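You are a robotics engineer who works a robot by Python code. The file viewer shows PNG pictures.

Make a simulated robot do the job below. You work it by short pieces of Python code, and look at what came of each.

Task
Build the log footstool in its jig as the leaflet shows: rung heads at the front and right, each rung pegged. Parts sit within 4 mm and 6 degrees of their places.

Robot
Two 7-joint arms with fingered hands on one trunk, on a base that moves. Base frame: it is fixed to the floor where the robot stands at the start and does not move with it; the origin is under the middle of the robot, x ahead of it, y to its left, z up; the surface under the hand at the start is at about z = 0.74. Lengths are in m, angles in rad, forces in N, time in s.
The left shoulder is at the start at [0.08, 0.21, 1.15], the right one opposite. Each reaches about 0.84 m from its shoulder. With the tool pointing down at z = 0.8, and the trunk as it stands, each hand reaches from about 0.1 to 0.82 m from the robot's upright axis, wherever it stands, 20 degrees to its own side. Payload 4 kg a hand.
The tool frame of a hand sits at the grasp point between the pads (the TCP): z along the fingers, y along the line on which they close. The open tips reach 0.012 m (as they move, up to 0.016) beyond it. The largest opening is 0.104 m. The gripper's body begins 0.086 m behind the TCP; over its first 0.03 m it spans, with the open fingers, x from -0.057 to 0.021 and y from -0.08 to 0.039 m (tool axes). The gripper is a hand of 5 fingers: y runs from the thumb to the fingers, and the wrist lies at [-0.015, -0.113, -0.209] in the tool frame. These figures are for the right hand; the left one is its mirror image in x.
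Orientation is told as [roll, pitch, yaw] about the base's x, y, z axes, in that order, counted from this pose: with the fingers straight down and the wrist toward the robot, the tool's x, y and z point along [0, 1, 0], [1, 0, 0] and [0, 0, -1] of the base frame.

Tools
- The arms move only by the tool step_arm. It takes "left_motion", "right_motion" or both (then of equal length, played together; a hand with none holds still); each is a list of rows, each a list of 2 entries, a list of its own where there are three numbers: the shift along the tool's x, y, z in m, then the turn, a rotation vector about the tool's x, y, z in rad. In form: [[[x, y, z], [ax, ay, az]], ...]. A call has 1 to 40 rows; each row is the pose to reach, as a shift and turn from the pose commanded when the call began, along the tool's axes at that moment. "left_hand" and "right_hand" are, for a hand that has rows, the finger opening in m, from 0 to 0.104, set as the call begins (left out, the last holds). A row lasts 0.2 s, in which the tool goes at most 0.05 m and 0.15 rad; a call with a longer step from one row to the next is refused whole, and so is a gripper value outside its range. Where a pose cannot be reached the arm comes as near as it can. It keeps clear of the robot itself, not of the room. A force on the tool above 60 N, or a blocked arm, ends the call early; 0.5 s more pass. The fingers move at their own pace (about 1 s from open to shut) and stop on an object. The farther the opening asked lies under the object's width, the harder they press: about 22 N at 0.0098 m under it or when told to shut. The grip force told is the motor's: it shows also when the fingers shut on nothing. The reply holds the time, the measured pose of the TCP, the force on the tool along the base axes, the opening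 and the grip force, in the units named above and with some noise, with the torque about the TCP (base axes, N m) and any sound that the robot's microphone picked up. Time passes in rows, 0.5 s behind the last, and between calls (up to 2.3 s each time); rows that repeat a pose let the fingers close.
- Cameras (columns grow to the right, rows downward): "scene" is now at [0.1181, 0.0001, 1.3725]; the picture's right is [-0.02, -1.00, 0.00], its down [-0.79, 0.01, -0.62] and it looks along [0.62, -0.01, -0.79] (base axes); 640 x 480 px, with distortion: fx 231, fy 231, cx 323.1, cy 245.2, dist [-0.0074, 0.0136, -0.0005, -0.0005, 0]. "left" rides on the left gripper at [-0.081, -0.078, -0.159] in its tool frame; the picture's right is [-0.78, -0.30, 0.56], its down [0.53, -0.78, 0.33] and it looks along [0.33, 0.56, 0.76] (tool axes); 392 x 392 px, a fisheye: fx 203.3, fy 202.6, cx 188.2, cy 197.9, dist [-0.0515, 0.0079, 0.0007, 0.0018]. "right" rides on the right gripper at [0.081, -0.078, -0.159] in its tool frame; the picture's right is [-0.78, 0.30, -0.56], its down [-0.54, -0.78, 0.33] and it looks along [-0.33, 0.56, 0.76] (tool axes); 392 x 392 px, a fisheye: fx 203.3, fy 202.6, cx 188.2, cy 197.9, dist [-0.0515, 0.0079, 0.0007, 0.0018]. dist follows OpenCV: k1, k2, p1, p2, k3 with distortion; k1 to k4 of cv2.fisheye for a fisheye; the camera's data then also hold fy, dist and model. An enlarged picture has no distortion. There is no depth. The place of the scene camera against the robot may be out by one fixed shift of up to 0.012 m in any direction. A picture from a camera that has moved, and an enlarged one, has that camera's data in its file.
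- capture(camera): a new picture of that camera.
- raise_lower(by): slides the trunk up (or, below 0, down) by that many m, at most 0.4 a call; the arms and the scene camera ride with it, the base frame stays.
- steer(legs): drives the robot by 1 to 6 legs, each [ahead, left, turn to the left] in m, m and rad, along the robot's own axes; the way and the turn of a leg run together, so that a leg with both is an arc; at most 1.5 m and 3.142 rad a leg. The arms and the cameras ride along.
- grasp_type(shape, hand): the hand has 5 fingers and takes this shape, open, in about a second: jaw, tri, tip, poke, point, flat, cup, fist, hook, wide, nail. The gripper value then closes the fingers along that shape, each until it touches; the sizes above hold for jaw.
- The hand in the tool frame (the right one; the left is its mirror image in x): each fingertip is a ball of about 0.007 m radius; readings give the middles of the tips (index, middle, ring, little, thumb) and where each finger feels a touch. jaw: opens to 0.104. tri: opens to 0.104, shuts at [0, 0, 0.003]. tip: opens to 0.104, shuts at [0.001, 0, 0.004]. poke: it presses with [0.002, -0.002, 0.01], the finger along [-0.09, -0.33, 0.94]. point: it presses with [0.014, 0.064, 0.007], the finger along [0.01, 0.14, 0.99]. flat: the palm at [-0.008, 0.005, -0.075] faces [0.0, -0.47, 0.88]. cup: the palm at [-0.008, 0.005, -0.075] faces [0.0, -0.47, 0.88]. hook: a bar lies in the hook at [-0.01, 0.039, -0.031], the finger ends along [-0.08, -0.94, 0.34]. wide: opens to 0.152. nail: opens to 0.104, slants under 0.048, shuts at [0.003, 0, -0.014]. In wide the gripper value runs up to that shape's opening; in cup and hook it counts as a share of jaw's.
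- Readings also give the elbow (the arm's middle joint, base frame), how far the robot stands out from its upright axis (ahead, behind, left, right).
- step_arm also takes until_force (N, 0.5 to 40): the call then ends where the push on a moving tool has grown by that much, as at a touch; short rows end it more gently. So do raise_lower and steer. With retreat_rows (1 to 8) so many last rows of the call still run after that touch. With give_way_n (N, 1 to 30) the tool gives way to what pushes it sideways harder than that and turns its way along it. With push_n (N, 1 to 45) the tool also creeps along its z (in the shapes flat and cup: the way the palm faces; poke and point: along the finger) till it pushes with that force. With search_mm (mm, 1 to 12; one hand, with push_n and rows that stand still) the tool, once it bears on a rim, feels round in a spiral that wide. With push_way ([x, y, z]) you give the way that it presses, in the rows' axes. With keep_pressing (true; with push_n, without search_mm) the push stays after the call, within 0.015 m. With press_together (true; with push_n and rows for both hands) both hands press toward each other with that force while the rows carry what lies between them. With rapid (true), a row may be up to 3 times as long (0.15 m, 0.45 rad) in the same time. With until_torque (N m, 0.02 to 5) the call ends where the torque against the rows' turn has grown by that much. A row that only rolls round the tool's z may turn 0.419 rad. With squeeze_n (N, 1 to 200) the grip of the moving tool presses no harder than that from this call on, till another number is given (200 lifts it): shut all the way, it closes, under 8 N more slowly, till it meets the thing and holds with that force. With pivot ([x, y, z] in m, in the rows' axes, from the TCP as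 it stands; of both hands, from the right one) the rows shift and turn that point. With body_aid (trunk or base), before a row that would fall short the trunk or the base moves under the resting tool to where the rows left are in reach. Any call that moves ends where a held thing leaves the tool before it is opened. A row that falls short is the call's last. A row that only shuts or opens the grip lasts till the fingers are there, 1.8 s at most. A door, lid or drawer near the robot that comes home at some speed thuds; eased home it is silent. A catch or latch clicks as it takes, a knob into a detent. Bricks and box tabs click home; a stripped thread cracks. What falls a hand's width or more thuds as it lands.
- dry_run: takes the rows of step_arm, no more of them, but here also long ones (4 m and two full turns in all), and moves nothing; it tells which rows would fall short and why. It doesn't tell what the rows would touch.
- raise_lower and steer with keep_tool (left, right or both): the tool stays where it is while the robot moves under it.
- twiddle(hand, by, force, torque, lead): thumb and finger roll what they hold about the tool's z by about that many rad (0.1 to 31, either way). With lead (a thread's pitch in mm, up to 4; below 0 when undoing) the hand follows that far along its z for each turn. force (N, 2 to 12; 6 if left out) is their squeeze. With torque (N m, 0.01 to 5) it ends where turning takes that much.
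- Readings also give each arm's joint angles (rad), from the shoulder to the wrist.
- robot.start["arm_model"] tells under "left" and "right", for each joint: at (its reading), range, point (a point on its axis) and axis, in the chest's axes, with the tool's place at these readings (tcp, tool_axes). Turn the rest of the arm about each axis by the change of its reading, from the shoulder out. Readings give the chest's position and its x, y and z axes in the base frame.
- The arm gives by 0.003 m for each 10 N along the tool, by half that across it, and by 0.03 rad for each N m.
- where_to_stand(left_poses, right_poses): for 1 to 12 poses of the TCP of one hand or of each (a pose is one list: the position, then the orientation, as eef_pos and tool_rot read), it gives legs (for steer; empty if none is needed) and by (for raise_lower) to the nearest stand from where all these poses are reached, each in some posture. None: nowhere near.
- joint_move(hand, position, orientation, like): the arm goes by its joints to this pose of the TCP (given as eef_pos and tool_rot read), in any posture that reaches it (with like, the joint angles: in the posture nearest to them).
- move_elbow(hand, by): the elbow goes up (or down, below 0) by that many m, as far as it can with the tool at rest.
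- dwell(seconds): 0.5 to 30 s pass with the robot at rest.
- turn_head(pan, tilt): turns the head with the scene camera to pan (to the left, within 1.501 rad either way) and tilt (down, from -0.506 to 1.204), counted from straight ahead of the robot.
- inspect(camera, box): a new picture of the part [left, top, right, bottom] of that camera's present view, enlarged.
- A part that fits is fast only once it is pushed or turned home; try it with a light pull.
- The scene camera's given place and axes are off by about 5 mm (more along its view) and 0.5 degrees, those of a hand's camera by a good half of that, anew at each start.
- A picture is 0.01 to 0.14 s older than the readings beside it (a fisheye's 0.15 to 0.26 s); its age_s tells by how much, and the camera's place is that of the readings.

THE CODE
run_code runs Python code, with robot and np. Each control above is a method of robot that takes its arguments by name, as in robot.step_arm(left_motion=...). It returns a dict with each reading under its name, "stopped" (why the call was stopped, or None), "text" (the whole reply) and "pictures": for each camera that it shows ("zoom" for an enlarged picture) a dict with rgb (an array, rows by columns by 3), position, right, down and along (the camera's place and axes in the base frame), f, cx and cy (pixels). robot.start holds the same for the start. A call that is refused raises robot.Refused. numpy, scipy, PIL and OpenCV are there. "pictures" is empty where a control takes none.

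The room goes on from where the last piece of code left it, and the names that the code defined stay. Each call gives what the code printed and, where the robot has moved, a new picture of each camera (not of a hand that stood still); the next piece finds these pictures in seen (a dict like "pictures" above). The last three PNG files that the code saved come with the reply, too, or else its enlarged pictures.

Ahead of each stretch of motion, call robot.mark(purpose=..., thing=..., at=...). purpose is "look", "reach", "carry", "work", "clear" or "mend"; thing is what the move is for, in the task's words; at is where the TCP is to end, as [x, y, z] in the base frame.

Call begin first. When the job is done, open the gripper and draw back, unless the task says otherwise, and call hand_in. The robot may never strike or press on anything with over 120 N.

Request:
begin()

```text
The code runs in /workdir/runs/start0.
time_s: 0.0
left_eef_pos: [0.405, 0.3007, 1.0689]
left_tool_rot: [-0.002, 0.002, -0.001]
left_wrist_force: [-0.2, 0.3, 0.3]
left_moment: [0.0, -0.02, 0.01]
left_gripper_width: 0.1039
left_grasp_force: 0.1
left_shape: jaw
left_fingertips: [[-0.0062, 0.0582, 0.0029], [0.0114, 0.0586, 0.0035], [0.0278, 0.0598, -0.0003], [0.043, 0.0575, -0.019], [-0.0001, -0.0594, 0.003]]
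left_joint angles: [1.115, 1.237, -0.656, 2.091, 1.182, -2.012, 0.525]
left_elbow: [0.1916, 0.4663, 1.0347]
right_eef_pos: [0.4661, -0.0668, 1.0074]
right_tool_rot: [0.001, 0.001, -0.001]
right_wrist_force: [-0.2, -0.3, -0.3]
right_moment: [-0.01, -0.05, -0.01]
right_gripper_width: 0.1034
right_grasp_force: 0.1
right_shape: jaw
right_fingertips: [[0.0056, 0.0585, 0.0027], [-0.0108, 0.0598, 0.0043], [-0.0281, 0.0584, 0.0002], [-0.0433, 0.0568, -0.0188], [-0.0008, -0.0594, 0.0021]]
right_joint angles: [-0.806, 0.88, 0.436, 1.946, -0.642, -2.012, -0.096]
right_elbow: [0.2239, -0.0457, 0.9445]
trunk travel left (down, up): [-0.525, 0.315]
robot x, y, heading: [-0.0005, 0.0027, 0.002]
stands out: [0.541, 0.27, 0.543, 0.3]
chest position: [0.0026, 0.0017, 1.1496]
chest axes: [[1.0, 0.0, -0.0022], [0.0, 1.0, -0.0013], [0.0022, 0.0013, 1.0]]
head pan, tilt: [-0.019, 0.901]
at 0 s; pictures: scene, right, left
```

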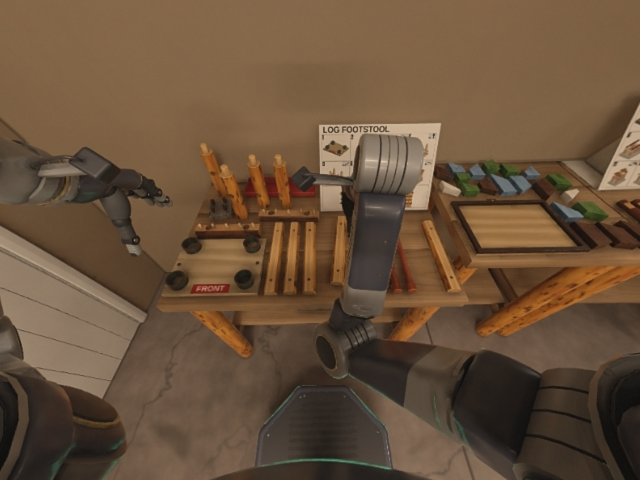

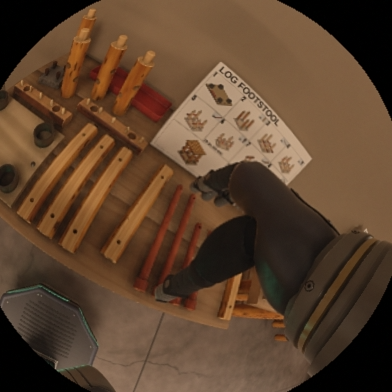

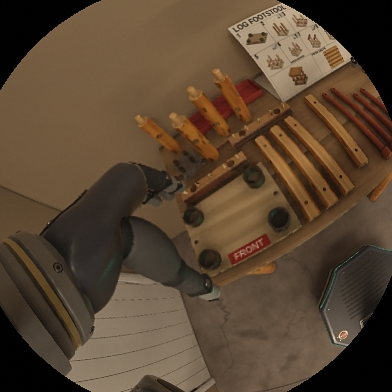

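```python
from PIL import Image
import cv2, os
print(robot.start.keys())
def save(p,name,scale=1):
    im=Image.fromarray(p['rgb'])
    if scale!=1: im=im.resize((int(im.width*scale),int(im.height*scale)),Image.LANCZOS)
    im.save(name)
a=robot.inspect(camera='right',box=[145,55,315,225]); print(a['text']); print({k:v for k,v in a['pictures']['zoom'].items() if k!='rgb'}); print(a['pictures']['zoom']['rgb'].shape)
b=robot.inspect(camera='left',box=[225,0,350,110])
c=robot.inspect(camera='scene',box=[150,130,350,310])
```

```text
dict_keys(['stopped', 'text', 'time_s', 'left_eef_pos', 'left_tool_rot', 'left_wrist_force', 'left_moment', 'left_gripper_width', 'left_grasp_force', 'left_shape', 'left_fingertips', 'left_joint angles', 'left_elbow', 'right_eef_pos', 'right_tool_rot', 'right_wrist_force', 'right_moment', 'right_gripper_width', 'right_grasp_force', 'right_shape', 'right_fingertips', 'right_joint angles', 'right_elbow', 'trunk travel left (down, up)', 'robot x, y, heading', 'stands out', 'chest position', 'chest axes', 'head pan, tilt', 'pictures', 'arm_model'])
1.51 times; it has an f, cx and cy of its own
{'position': array([0.3856, 0.0135, 1.1656]), 'right': array([ 0.2969, -0.7757,  0.557 ]), 'down': array([-0.7779, -0.5347, -0.3301]), 'along': array([ 0.5539, -0.3354, -0.762 ]), 'f': 306.7, 'cx': 85.9, 'cy': 342.9, 'age_s': 0.214}
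(392, 392, 3)
at 0 s; pictures: 002_zoom.png, 003_zoom.png, 004_zoom.png
```

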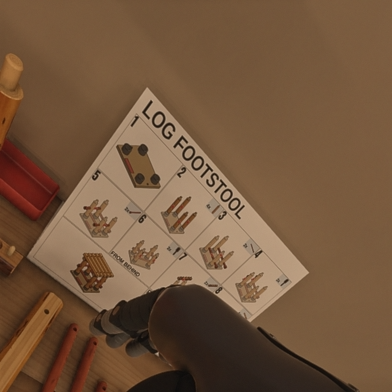

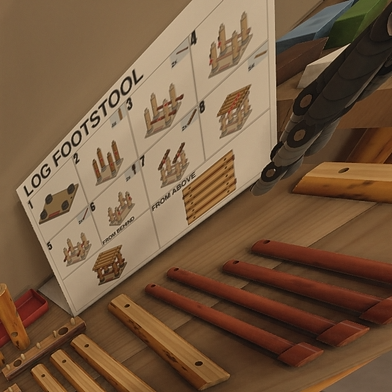

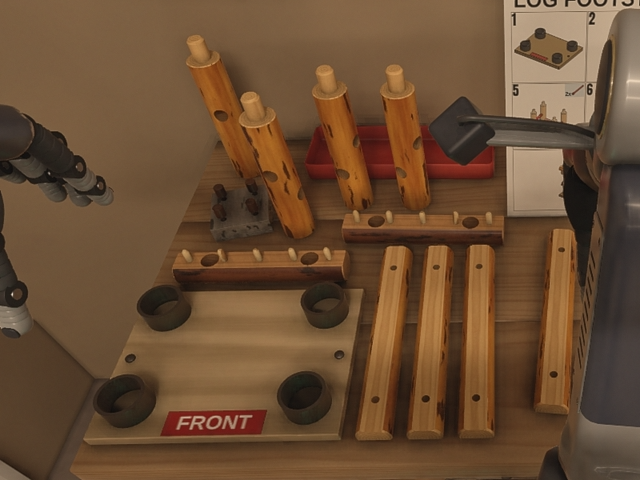

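```python
def zoom(cam,box,name=None,scale=1):
    r=robot.inspect(camera=cam,box=box); p=r['pictures']['zoom']
    if name: save(p,name,scale)
    return p
z1=zoom('right',[180,70,245,135],'a1.png',2.2)
z2=zoom('right',[220,95,285,160],'a2.png',2.2)
z3=zoom('right',[165,110,230,175],'a3.png',2.2)
```

```text
at 0 s; pictures: a1.png, a2.png, a3.png
```

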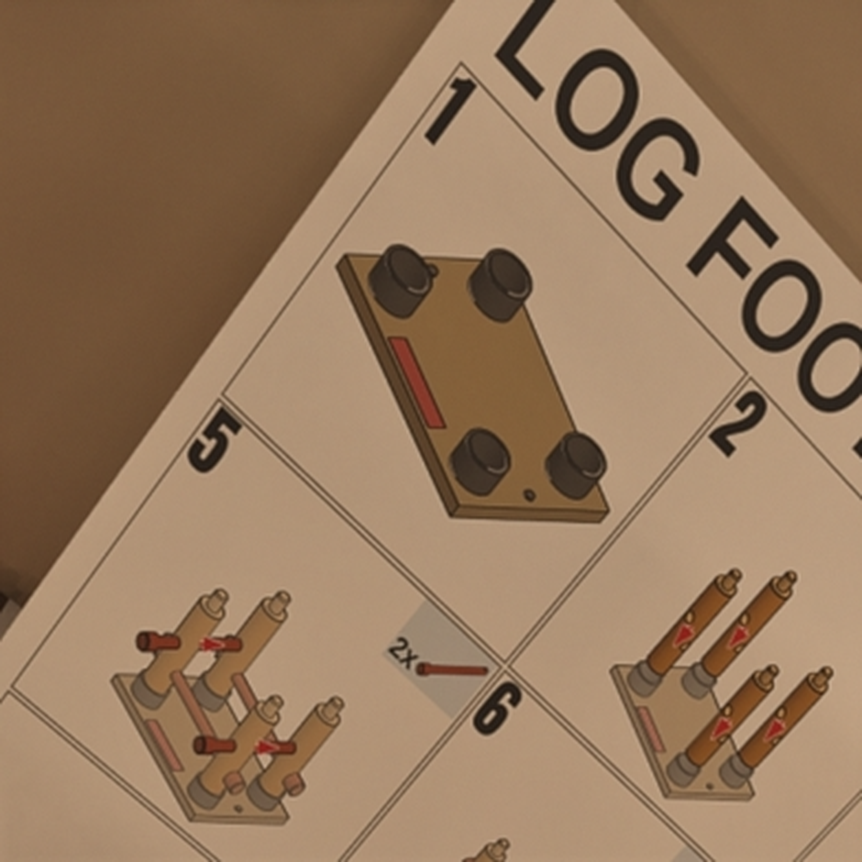

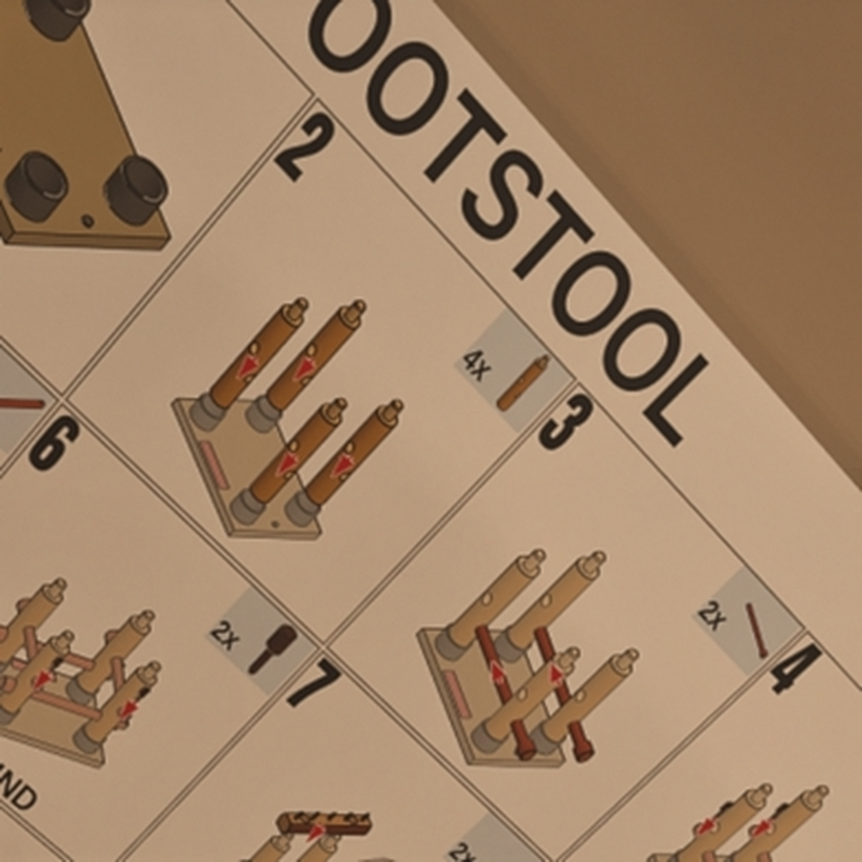

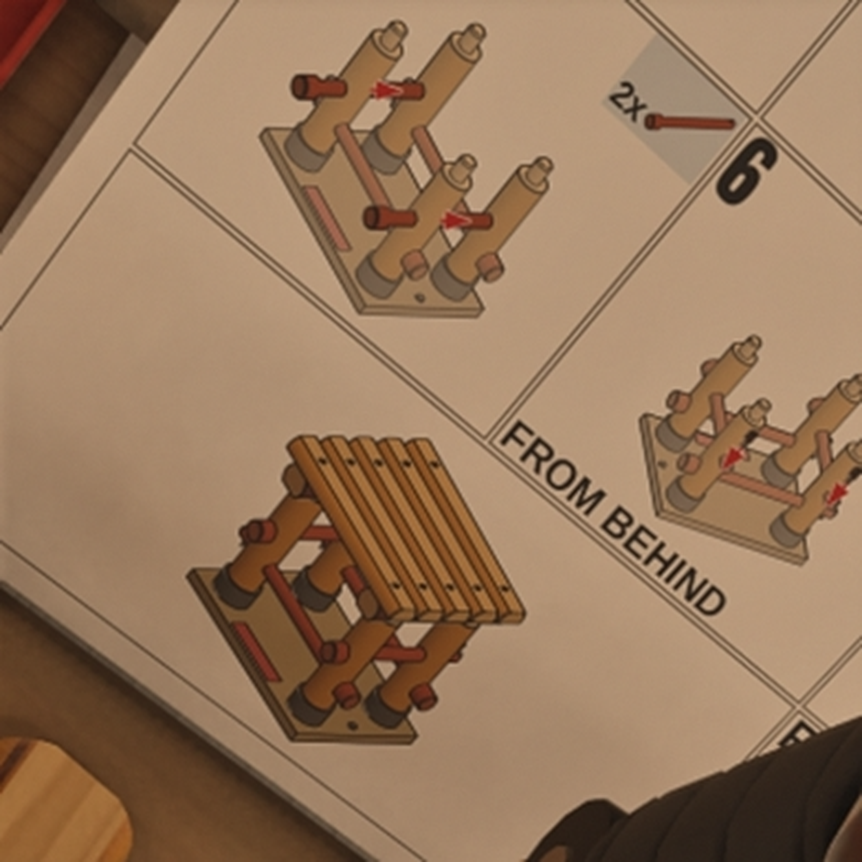

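```python
z1=zoom('right',[245,115,310,180],'a1.png',2.2)
z2=zoom('left',[270,5,335,70],'a2.png',2.2)
z3=zoom('left',[255,30,320,95],'a3.png',2.2)
```

```text
at 0 s; pictures: a1.png, a2.png, a3.png
```

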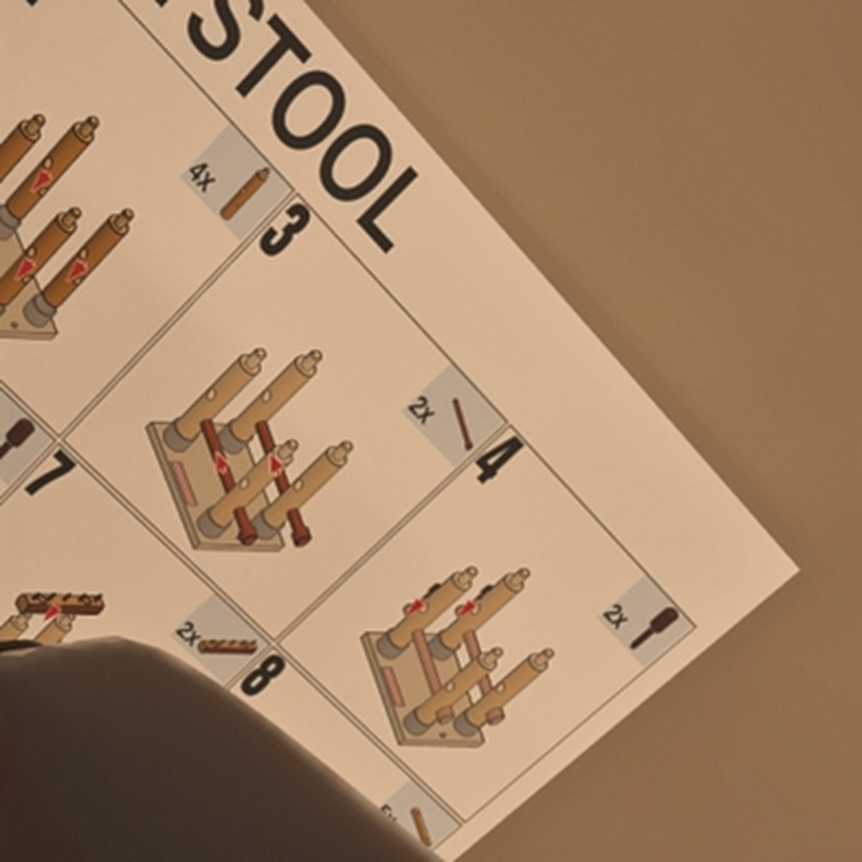

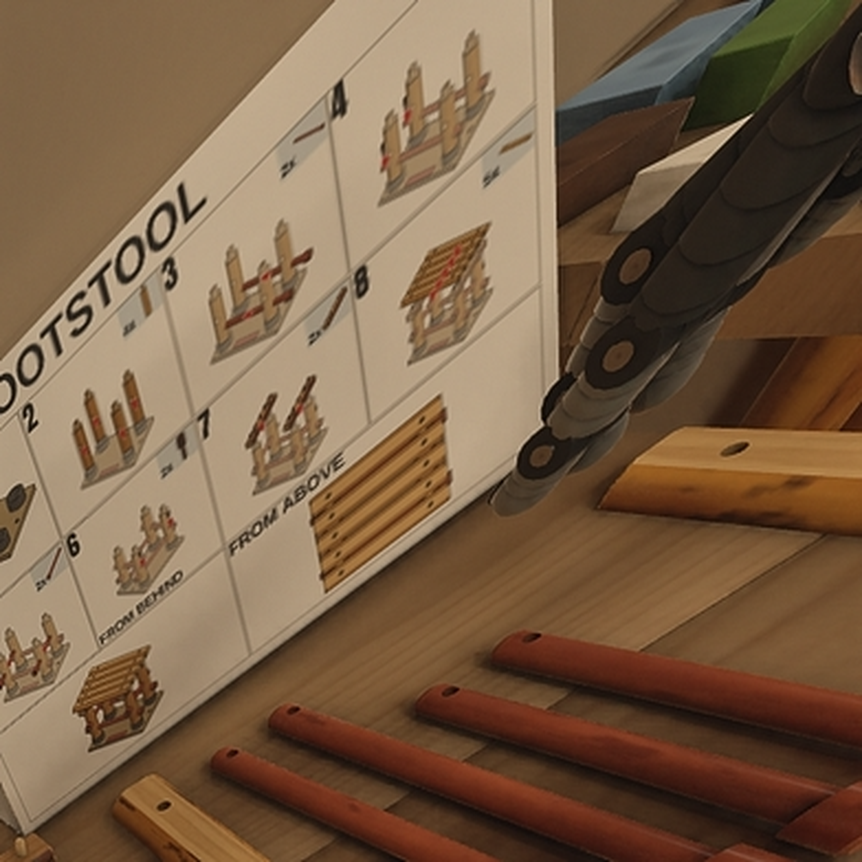

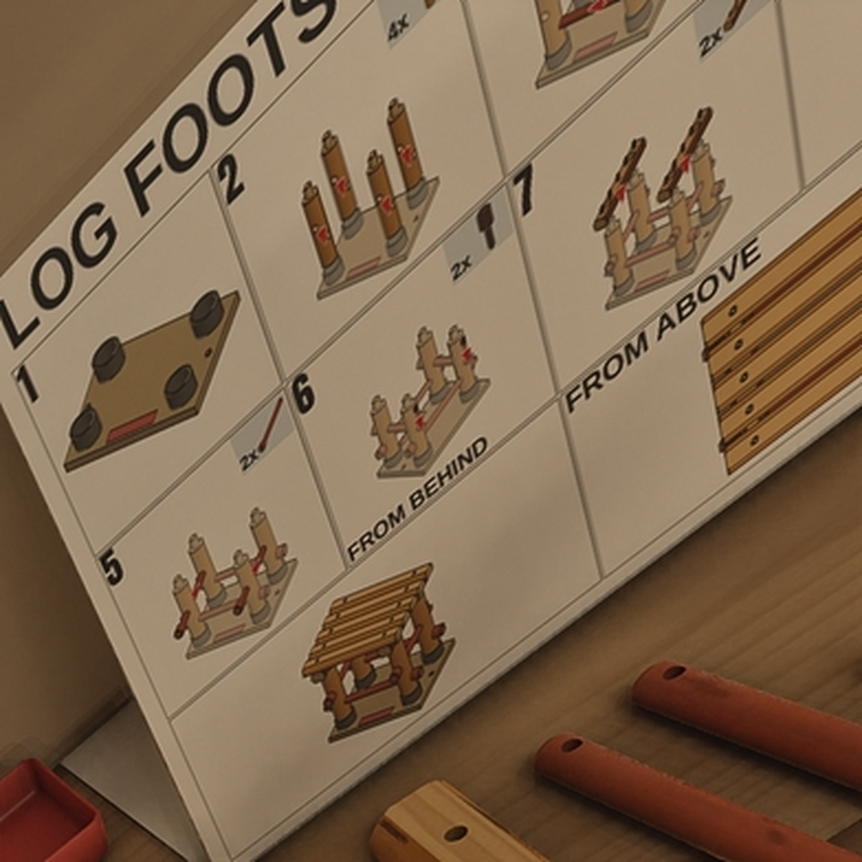

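```python
s1=zoom('scene',[160,220,270,302],'a1.png',1.6)
s2=zoom('scene',[190,135,310,225],'a2.png',1.6)
s3=zoom('scene',[250,205,370,300],'a3.png',1.6)
for s in (s1,s2,s3): print({k:v for k,v in s.items() if k!='rgb'})
```

```text
{'position': array([1.1810e-01, 1.0000e-04, 1.3725e+00]), 'right': array([-0.0199, -0.9998,  0.0014]), 'down': array([-0.7852,  0.0148, -0.6191]), 'along': array([ 0.619 , -0.0134, -0.7853]), 'f': 1345.1, 'cx': 949.1, 'cy': 147.5, 'age_s': 0.029}
{'position': array([1.1810e-01, 1.0000e-04, 1.3725e+00]), 'right': array([-0.0199, -0.9998,  0.0014]), 'down': array([-0.7852,  0.0148, -0.6191]), 'along': array([ 0.619 , -0.0134, -0.7853]), 'f': 1231.0, 'cx': 709.3, 'cy': 587.3, 'age_s': 0.029}
{'position': array([1.1810e-01, 1.0000e-04, 1.3725e+00]), 'right': array([-0.0199, -0.9998,  0.0014]), 'down': array([-0.7852,  0.0148, -0.6191]), 'along': array([ 0.619 , -0.0134, -0.7853]), 'f': 1166.0, 'cx': 386.1, 'cy': 202.9, 'age_s': 0.029}
at 0 s; pictures: a1.png, a2.png, a3.png
```

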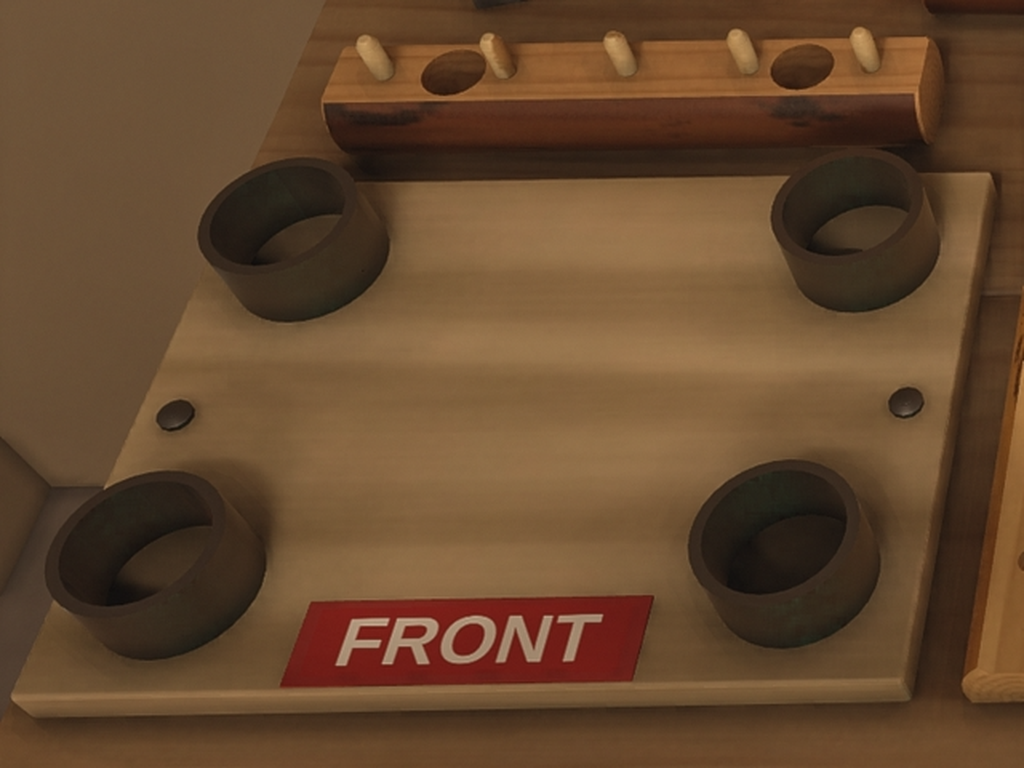

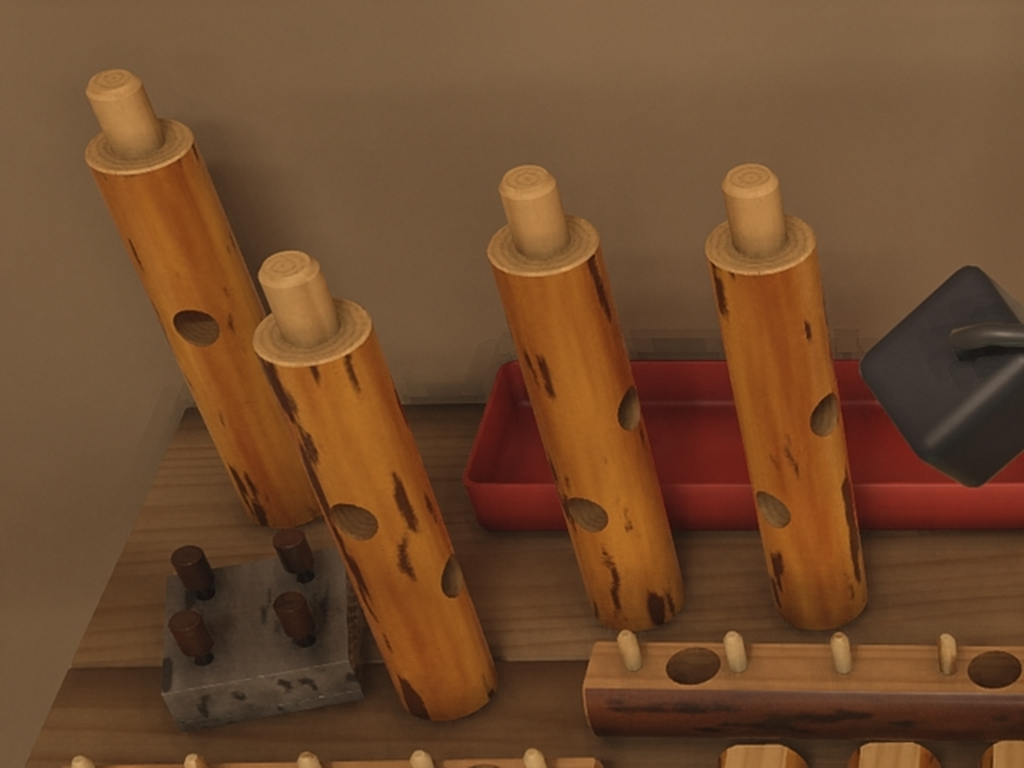

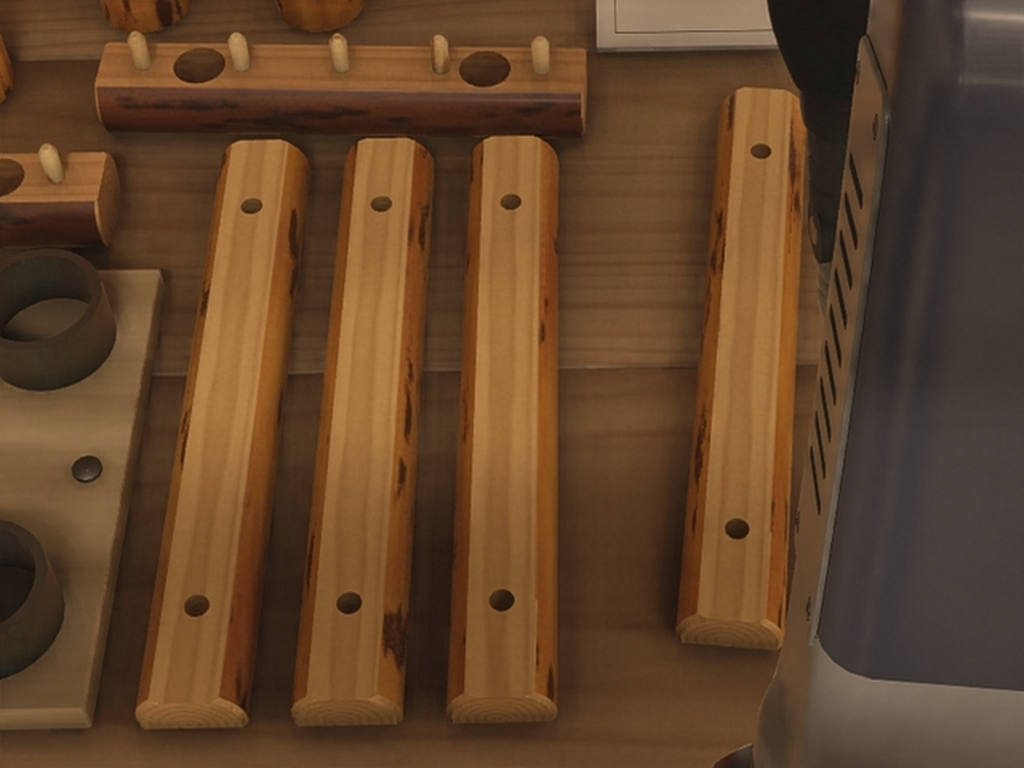

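```python
from scipy.spatial.transform import Rotation as Rot
from scipy.optimize import least_squares
np.set_printoptions(precision=4,suppress=True,linewidth=160)
def ray(p,u,v):
    d=p['along']+p['right']*(u-p['cx'])/p['f']+p['down']*(v-p['cy'])/p['f']
    return d/np.linalg.norm(d)
def onz(p,u,v,z):
    d=ray(p,u,v); return p['position']+d*(z-p['position'][2])/d[2]
def proj(p,X):
    X=np.atleast_2d(X)-p['position']
    A=np.array([p['right'],p['down'],p['along']]).T
    c=np.linalg.solve(A,X.T).T
    return np.c_[p['cx']+p['f']*c[:,0]/c[:,2],p['cy']+p['f']*c[:,1]/c[:,2]]
def tri(obs):
    A=np.zeros((3,3));b=np.zeros(3)
    for p,u,v in obs:
        d=ray(p,u,v);M=np.eye(3)-np.outer(d,d);A+=M;b+=M@p['position']
    X=np.linalg.solve(A,b)
    return X,[round(float(np.linalg.norm(np.cross(X-p['position'],ray(p,u,v)))),4) for p,u,v in obs]
l1=zoom('left',[175,155,305,285],'a1.png',2.5)
l2=zoom('left',[130,60,260,190],'a2.png',2.5)
r1=zoom('right',[40,0,170,130],'a3.png',2.5)
for s in (l1,l2,r1): print({k:v for k,v in s.items() if k!='rgb'})
print({k:v for k,v in robot.start['pictures']['left'].items() if k!='rgb'})
print(robot.start['arm_model'])
```

```text
{'position': array([0.3248, 0.2193, 1.2271]), 'right': array([-0.2964, -0.7764, -0.5562]), 'down': array([-0.7766,  0.5349, -0.3328]), 'along': array([ 0.5559,  0.3333, -0.7615]), 'f': 492.8, 'cx': 34.5, 'cy': 123.3, 'age_s': 0.189}
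{'position': array([0.3248, 0.2193, 1.2271]), 'right': array([-0.2964, -0.7764, -0.5562]), 'down': array([-0.7766,  0.5349, -0.3328]), 'along': array([ 0.5559,  0.3333, -0.7615]), 'f': 458.0, 'cx': 173.6, 'cy': 409.6, 'age_s': 0.189}
{'position': array([0.3856, 0.0135, 1.1656]), 'right': array([ 0.2969, -0.7757,  0.557 ]), 'down': array([-0.7779, -0.5347, -0.3301]), 'along': array([ 0.5539, -0.3354, -0.762 ]), 'f': 191.2, 'cx': 409.8, 'cy': 409.8, 'age_s': 0.214}
{'position': array([0.3248, 0.2193, 1.2271]), 'right': array([-0.2964, -0.7764, -0.5562]), 'down': array([-0.7766,  0.5349, -0.3328]), 'along': array([ 0.5559,  0.3333, -0.7615]), 'f': 203.3, 'cx': 188.2, 'cy': 197.9, 'fy': 202.6, 'dist': array([-0.0515,  0.0079,  0.0007,  0.0018]), 'model': 'fisheye', 'age_s': 0.189}
{'left': {'at': [1.11614, 1.23814, -0.65555, 2.09178, 1.18106, -2.01289, 0.525], 'range': [[-1.8675, 1.8675], [-1.15192, 2.16421], [-2.56563, 2.56563], [0.03491, 2.56563], [-2.86234, 2.86234], [-2.00713, 2.00713], [-3.00197, 3.00197]], 'point': [[0.0773, 0.2084, 0.0705], [0.0775, 0.2085, 0.0005], [0.1149, 0.2849, -0.0287], [0.189, 0.464, -0.1118], [0.2103, 0.4061, -0.0357], [0.2848, 0.3134, 0.1301], [0.3271, 0.3135, 0.0743]], 'axis': [[-0.0022, -0.0013, 1.0], [0.8984, -0.4392, 0.0014], [-0.4159, -0.8495, 0.3245], [0.6259, -0.5263, -0.5756], [-0.3653, 0.4542, -0.8126], [-0.3995, -0.8649, -0.3039], [-0.6037, -0.0012, 0.7972]], 'slides': [False, False, False, False, False, False, False], 'tcp': [0.3988, 0.2987, -0.0789], 'tool_axes': [[0.0, 1.0, 0.0015], [1.0, 0.0, 0.0024], [0.0024, 0.0015, -1.0]]}, 'right': {'at': [-0.80652, 0.87965, 0.43633, 1.94569, -0.64193, -2.01236, -0.09687], 'range': [[-1.8675, 1.8675], [-1.15192, 2.16421], [-2.56563, 2.56563], [0.03491, 2.56563], [-2.86234, 2.86234], [-2.00713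, 2.00713], [-3.00197, 3.00197]], 'point': [[0.0773, -0.2116, 0.07], [0.0775, -0.2115, 0.0], [0.1256, -0.1614, -0.0572], [0.2238, -0.0469, -0.2047], [0.2527, -0.0667, -0.1131], [0.3463, -0.0849, 0.0673], [0.3886, -0.0848, 0.0115]], 'axis': [[0.0022, 0.0013, -1.0], [0.7218, -0.6921, 0.0007], [0.5346, 0.557, -0.6355], [0.4684, -0.8213, -0.3258], [0.4587, -0.0891, 0.8841], [-0.077, -0.9952, -0.0603], [0.6044, 0.0016, -0.7967]], 'slides': [False, False, False, False, False, False, False], 'tcp': [0.4604, -0.0695, -0.1416], 'tool_axes': [[-0.0001, 1.0, 0.0019], [1.0, 0.0001, 0.0032], [0.0032, 0.0019, -1.0]]}}
at 0 s; pictures: a1.png, a2.png, a3.png
```

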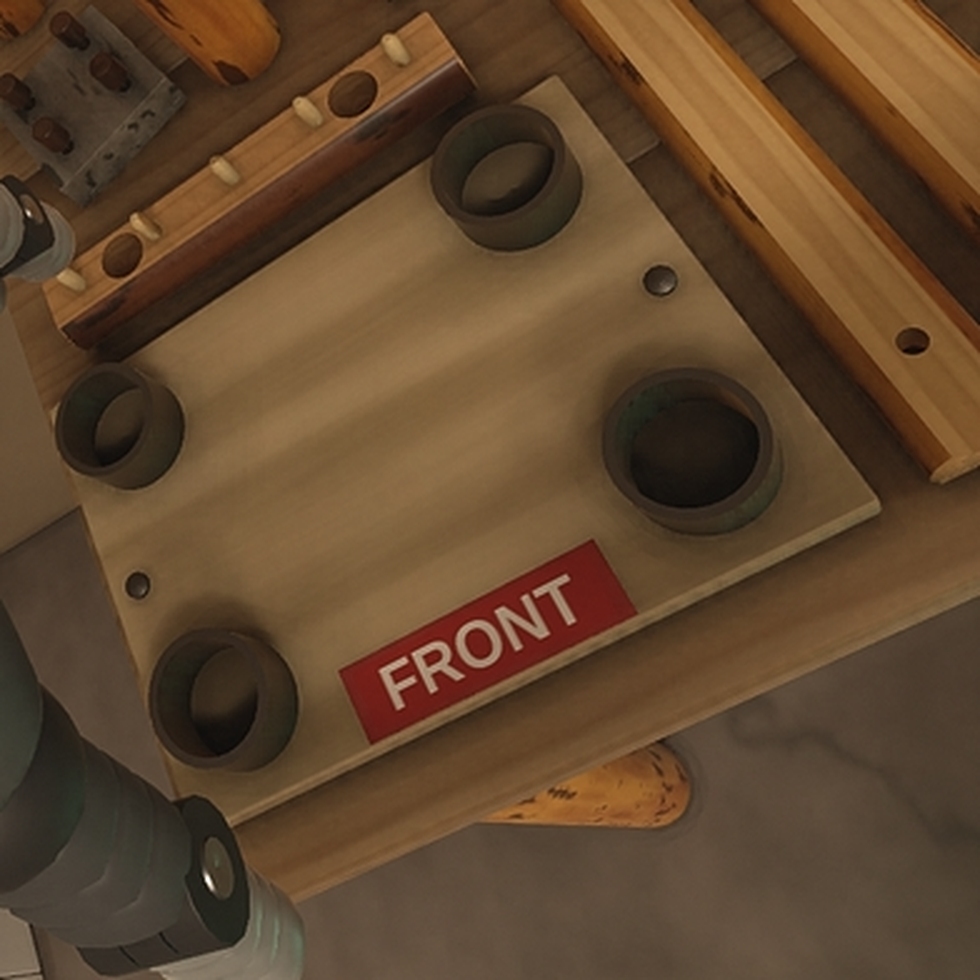

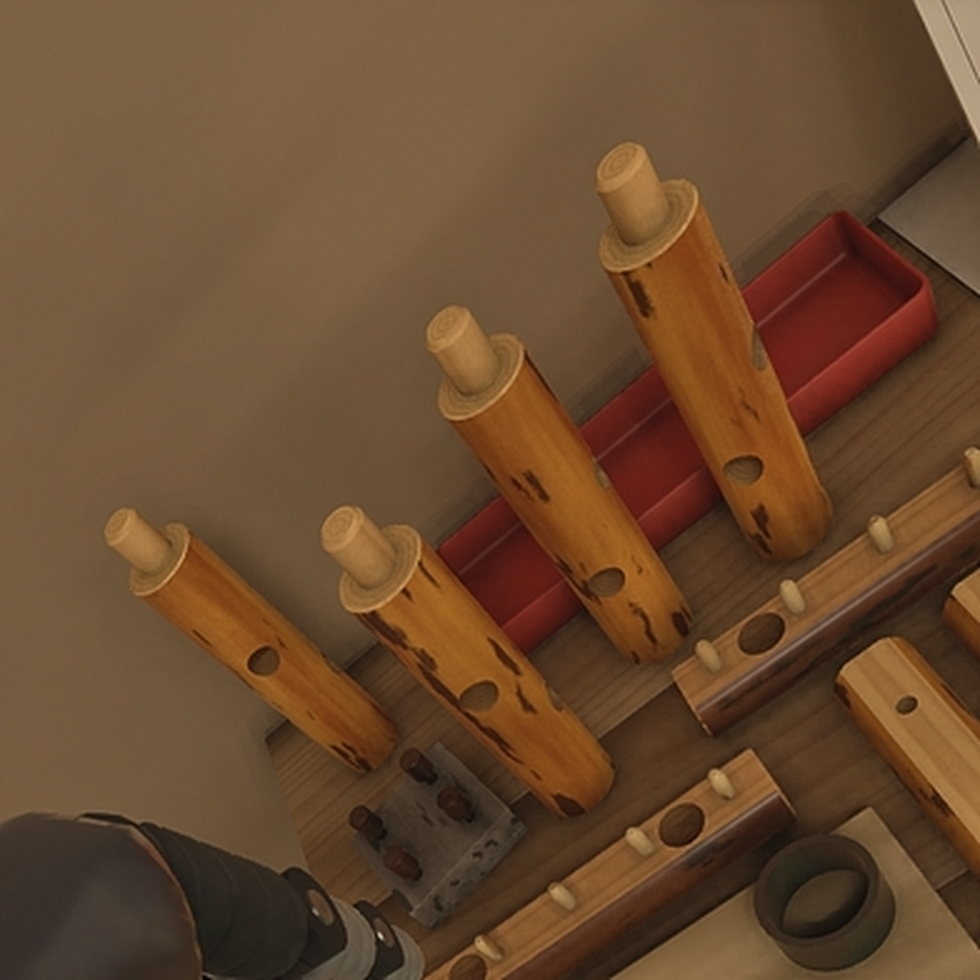

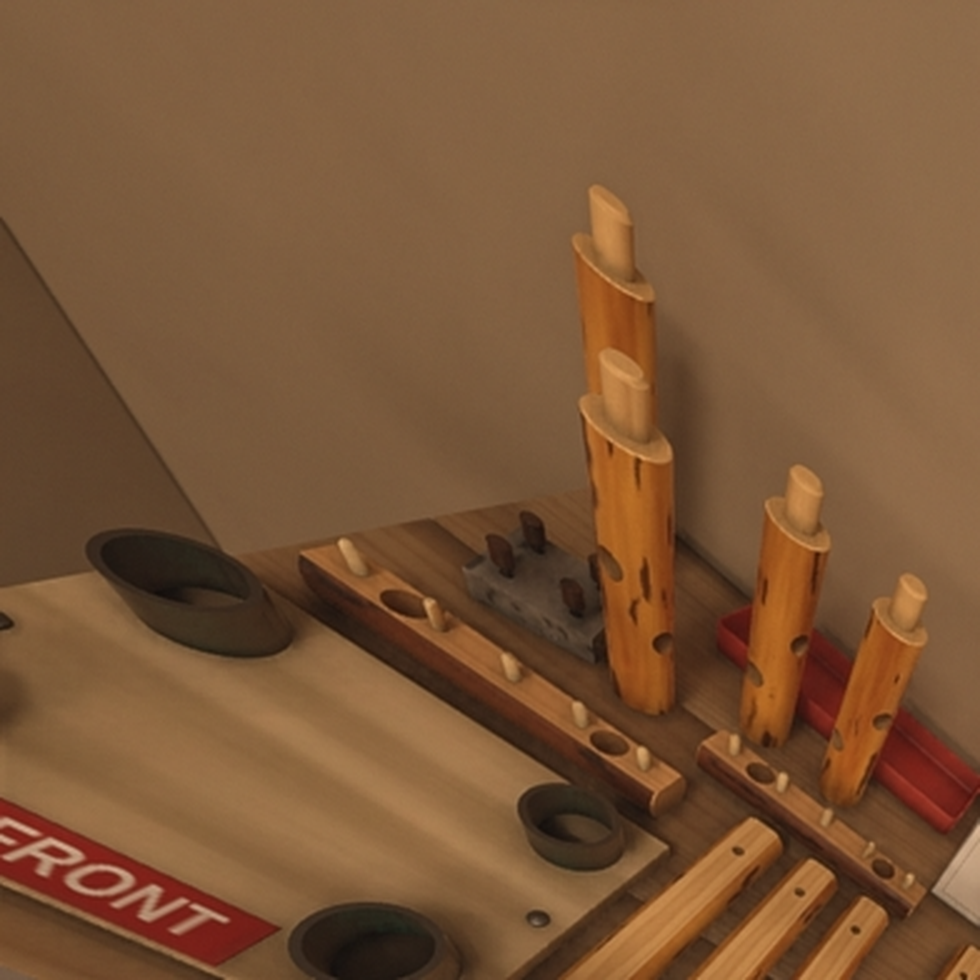

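```python
def P(p,u,v,s): return (p,(u+0.5)/s-0.5,(v+0.5)/s-0.5)
feat={
'boltL':[P(s1,175,414,1.6),P(l1,137,585,2.5)],
'boltR':[P(s1,906,402,1.6),P(l1,660,280,2.5),P(r1,538,918,2.5)],
'cupBL':[P(s1,279,215,1.6),P(l1,104,418,2.5),P(r1,175,567,2.5)],
'cupBR':[P(s1,848,204,1.6),P(l1,498,161,2.5),P(r1,567,815,2.5)],
'cupFL':[P(s1,134,543,1.6),P(l1,214,700,2.5)],
'cupFR':[P(s1,775,528,1.6),P(l1,691,443,2.5)],
'b1hL':[P(s1,453,72,1.6),P(l1,122,254,2.5),P(r1,404,603,2.5)],
'b1hR':[P(s1,802,66,1.6),P(l1,353,94,2.5),P(r1,610,742,2.5)],
'leg1':[P(s2,113,80,1.6),P(l2,119,525,2.5),P(r1,611,200,2.5)],
'leg2':[P(s2,288,265,1.6),P(l2,341,526,2.5),P(r1,622,364,2.5)],
'leg3':[P(s2,527,179,1.6),P(l2,448,327,2.5),P(r1,807,479,2.5)],
'leg4':[P(s2,749,177,1.6),P(l2,621,165,2.5),P(r1,912,585,2.5)],
'jigBR':[P(s1,992,173,1.6),P(l1,557,75,2.5),P(r1,668,847,2.5)],
'jigFR':[P(s1,911,678,1.6),P(l1,878,502,2.5)],
'slat1f':[P(s3,197,605,1.6),P(l1,912,341,2.5)],
'slat1b':[P(s3,252,205,1.6),P(l2,907,705,2.5),P(r1,738,850,2.5)],
}
for k,o in feat.items():
    print(k,*tri(o), '| LR', tri(o[1:])[0] if len(o)==3 else '', '| SL',tri(o[:2])[0])
```

```text
boltL [0.5223 0.4405 0.7727] [0.0026, 0.0026] | LR  | SL [0.5223 0.4405 0.7727]
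boltR [0.5242 0.1986 0.7661] [0.0038, 0.0024, 0.0033] | LR [0.5251 0.2004 0.7588] | SL [0.526  0.1995 0.766 ]
cupBL [0.5871 0.4174 0.7949] [0.0033, 0.0023, 0.0022] | LR [0.5885 0.4217 0.7896] | SL [0.5888 0.4183 0.7944]
cupBR [0.5862 0.222  0.7961] [0.004, 0.0021, 0.0039] | LR [0.587  0.2239 0.7909] | SL [0.5905 0.223  0.7933]
cupFL [0.4522 0.4093 0.8087] [0.0019, 0.0019] | LR  | SL [0.4522 0.4093 0.8087]
cupFR [0.4576 0.2218 0.7995] [0.003, 0.003] | LR  | SL [0.4576 0.2218 0.7995]
b1hL [0.666  0.3858 0.78  ] [0.0037, 0.0019, 0.0035] | LR [0.6675 0.3891 0.7752] | SL [0.6715 0.3885 0.7762]
b1hR [0.6689 0.2574 0.7771] [0.0038, 0.0017, 0.0027] | LR [0.6699 0.2591 0.7726] | SL [0.671  0.258  0.7767]
leg1 [0.893  0.401  0.9586] [0.0034, 0.0011, 0.0023] | LR [0.8906 0.4013 0.9583] | SL [0.9158 0.4094 0.9482]
leg2 [0.7563 0.2956 0.96  ] [0.0038, 0.0012, 0.0027] | LR [0.7543 0.2961 0.9593] | SL [0.7662 0.298  0.9552]
leg3 [0.8149 0.2187 0.9583] [0.0035, 0.0011, 0.0025] | LR [0.8118 0.2186 0.958 ] | SL [0.8188 0.2187 0.9575]
leg4 [0.8114 0.1331 0.9597] [0.0041, 0.0011, 0.0032] | LR [0.8078 0.1332 0.9593] | SL [0.8128 0.1327 0.9606]
jigBR [0.627  0.1844 0.7625] [0.0043, 0.0022, 0.0033] | LR [0.6282 0.1859 0.7567] | SL [0.6306 0.185  0.7604]
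jigFR [0.425  0.1844 0.7614] [0.0039, 0.0039] | LR  | SL [0.425  0.1844 0.7614]
slat1f [0.4622 0.1485 0.77  ] [0.0028, 0.0028] | LR  | SL [0.4622 0.1485 0.77  ]
slat1b [0.6587 0.1479 0.7678] [0.0041, 0.0018, 0.0031] | LR [0.6599 0.1488 0.7626] | SL [0.6614 0.1483 0.7669]
at 0 s; pictures: none, as the robot has not moved
```

```python
r2=zoom('right',[120,175,255,310],'a1.png',2.5)
s4=zoom('scene',[195,185,255,230],'a2.png',1.6)
s5=zoom('scene',[360,205,480,300],'a3.png',1.6)
```

```text
at 0 s; pictures: a1.png, a2.png, a3.png
```

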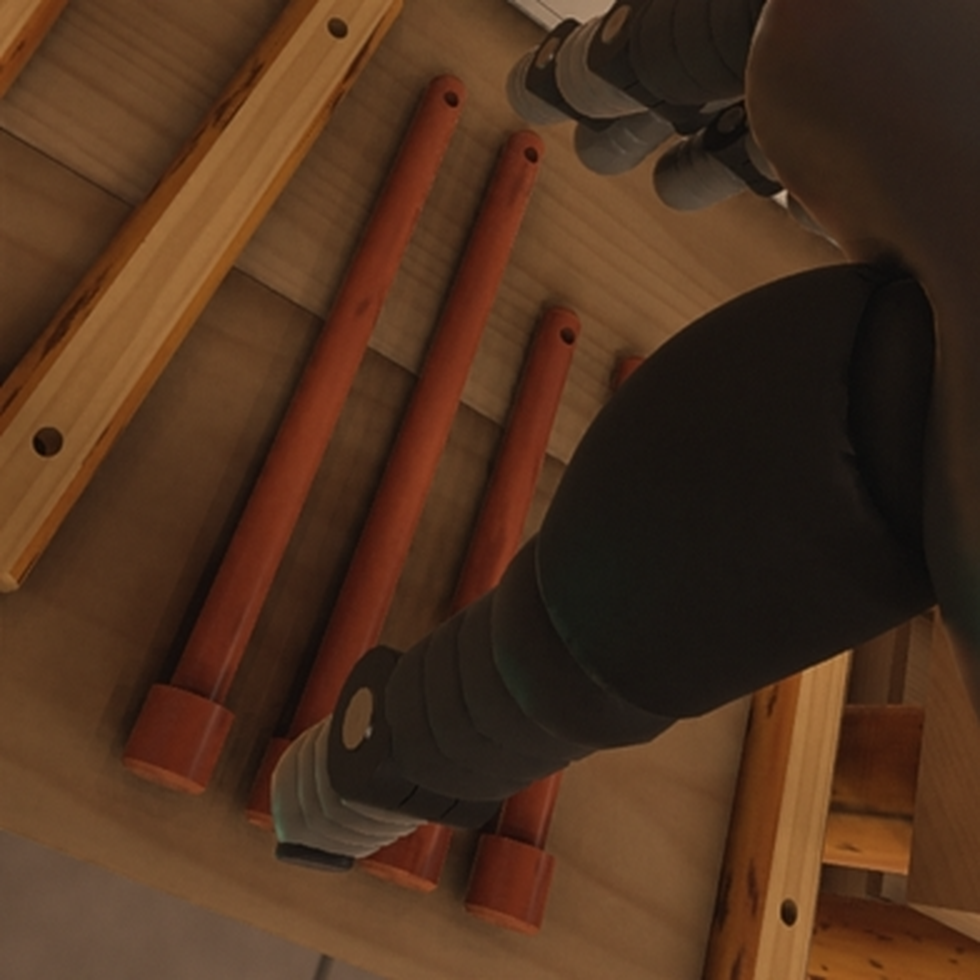

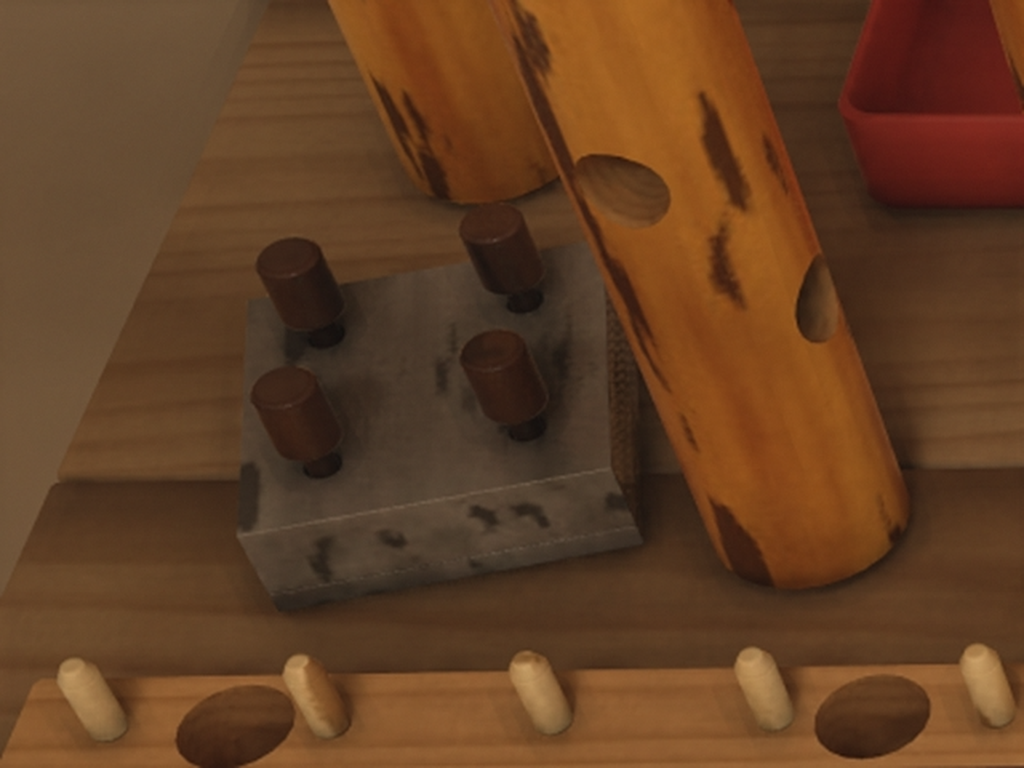

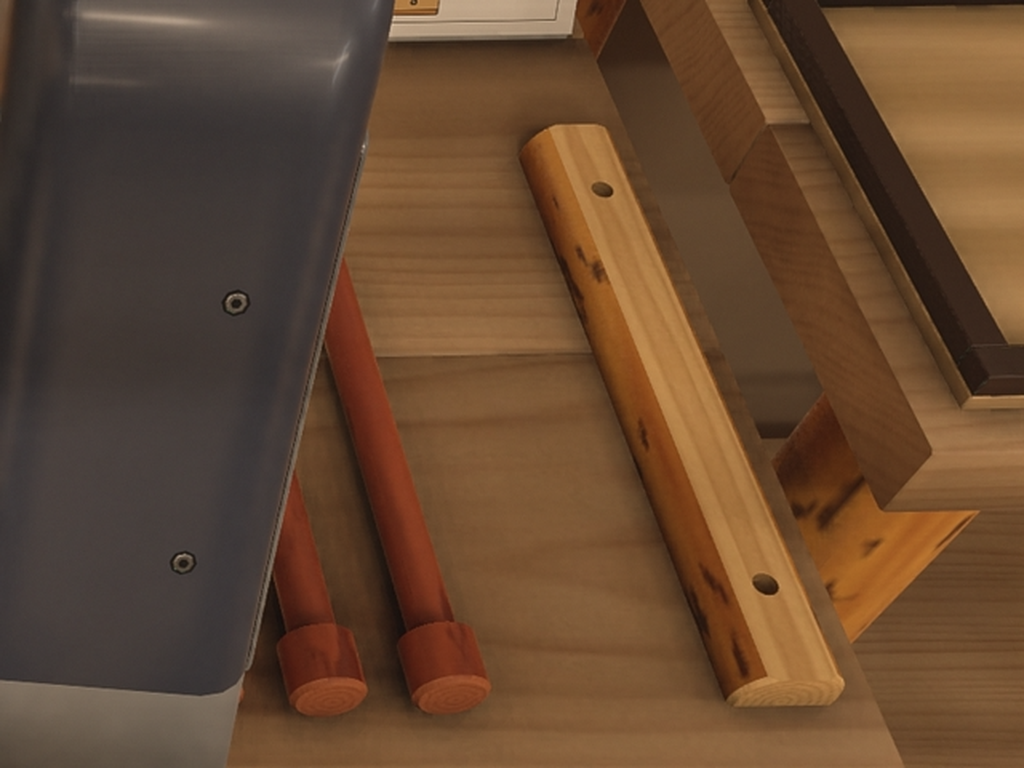

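```python
l3=zoom('left',[320,75,392,165],'a1.png',2.5)
r3=zoom('right',[125,245,190,310],'a2.png',2.5)
s6=zoom('scene',[120,260,480,480],'a3.png',1.6)
```

```text
at 0 s; pictures: a1.png, a2.png, a3.png
```

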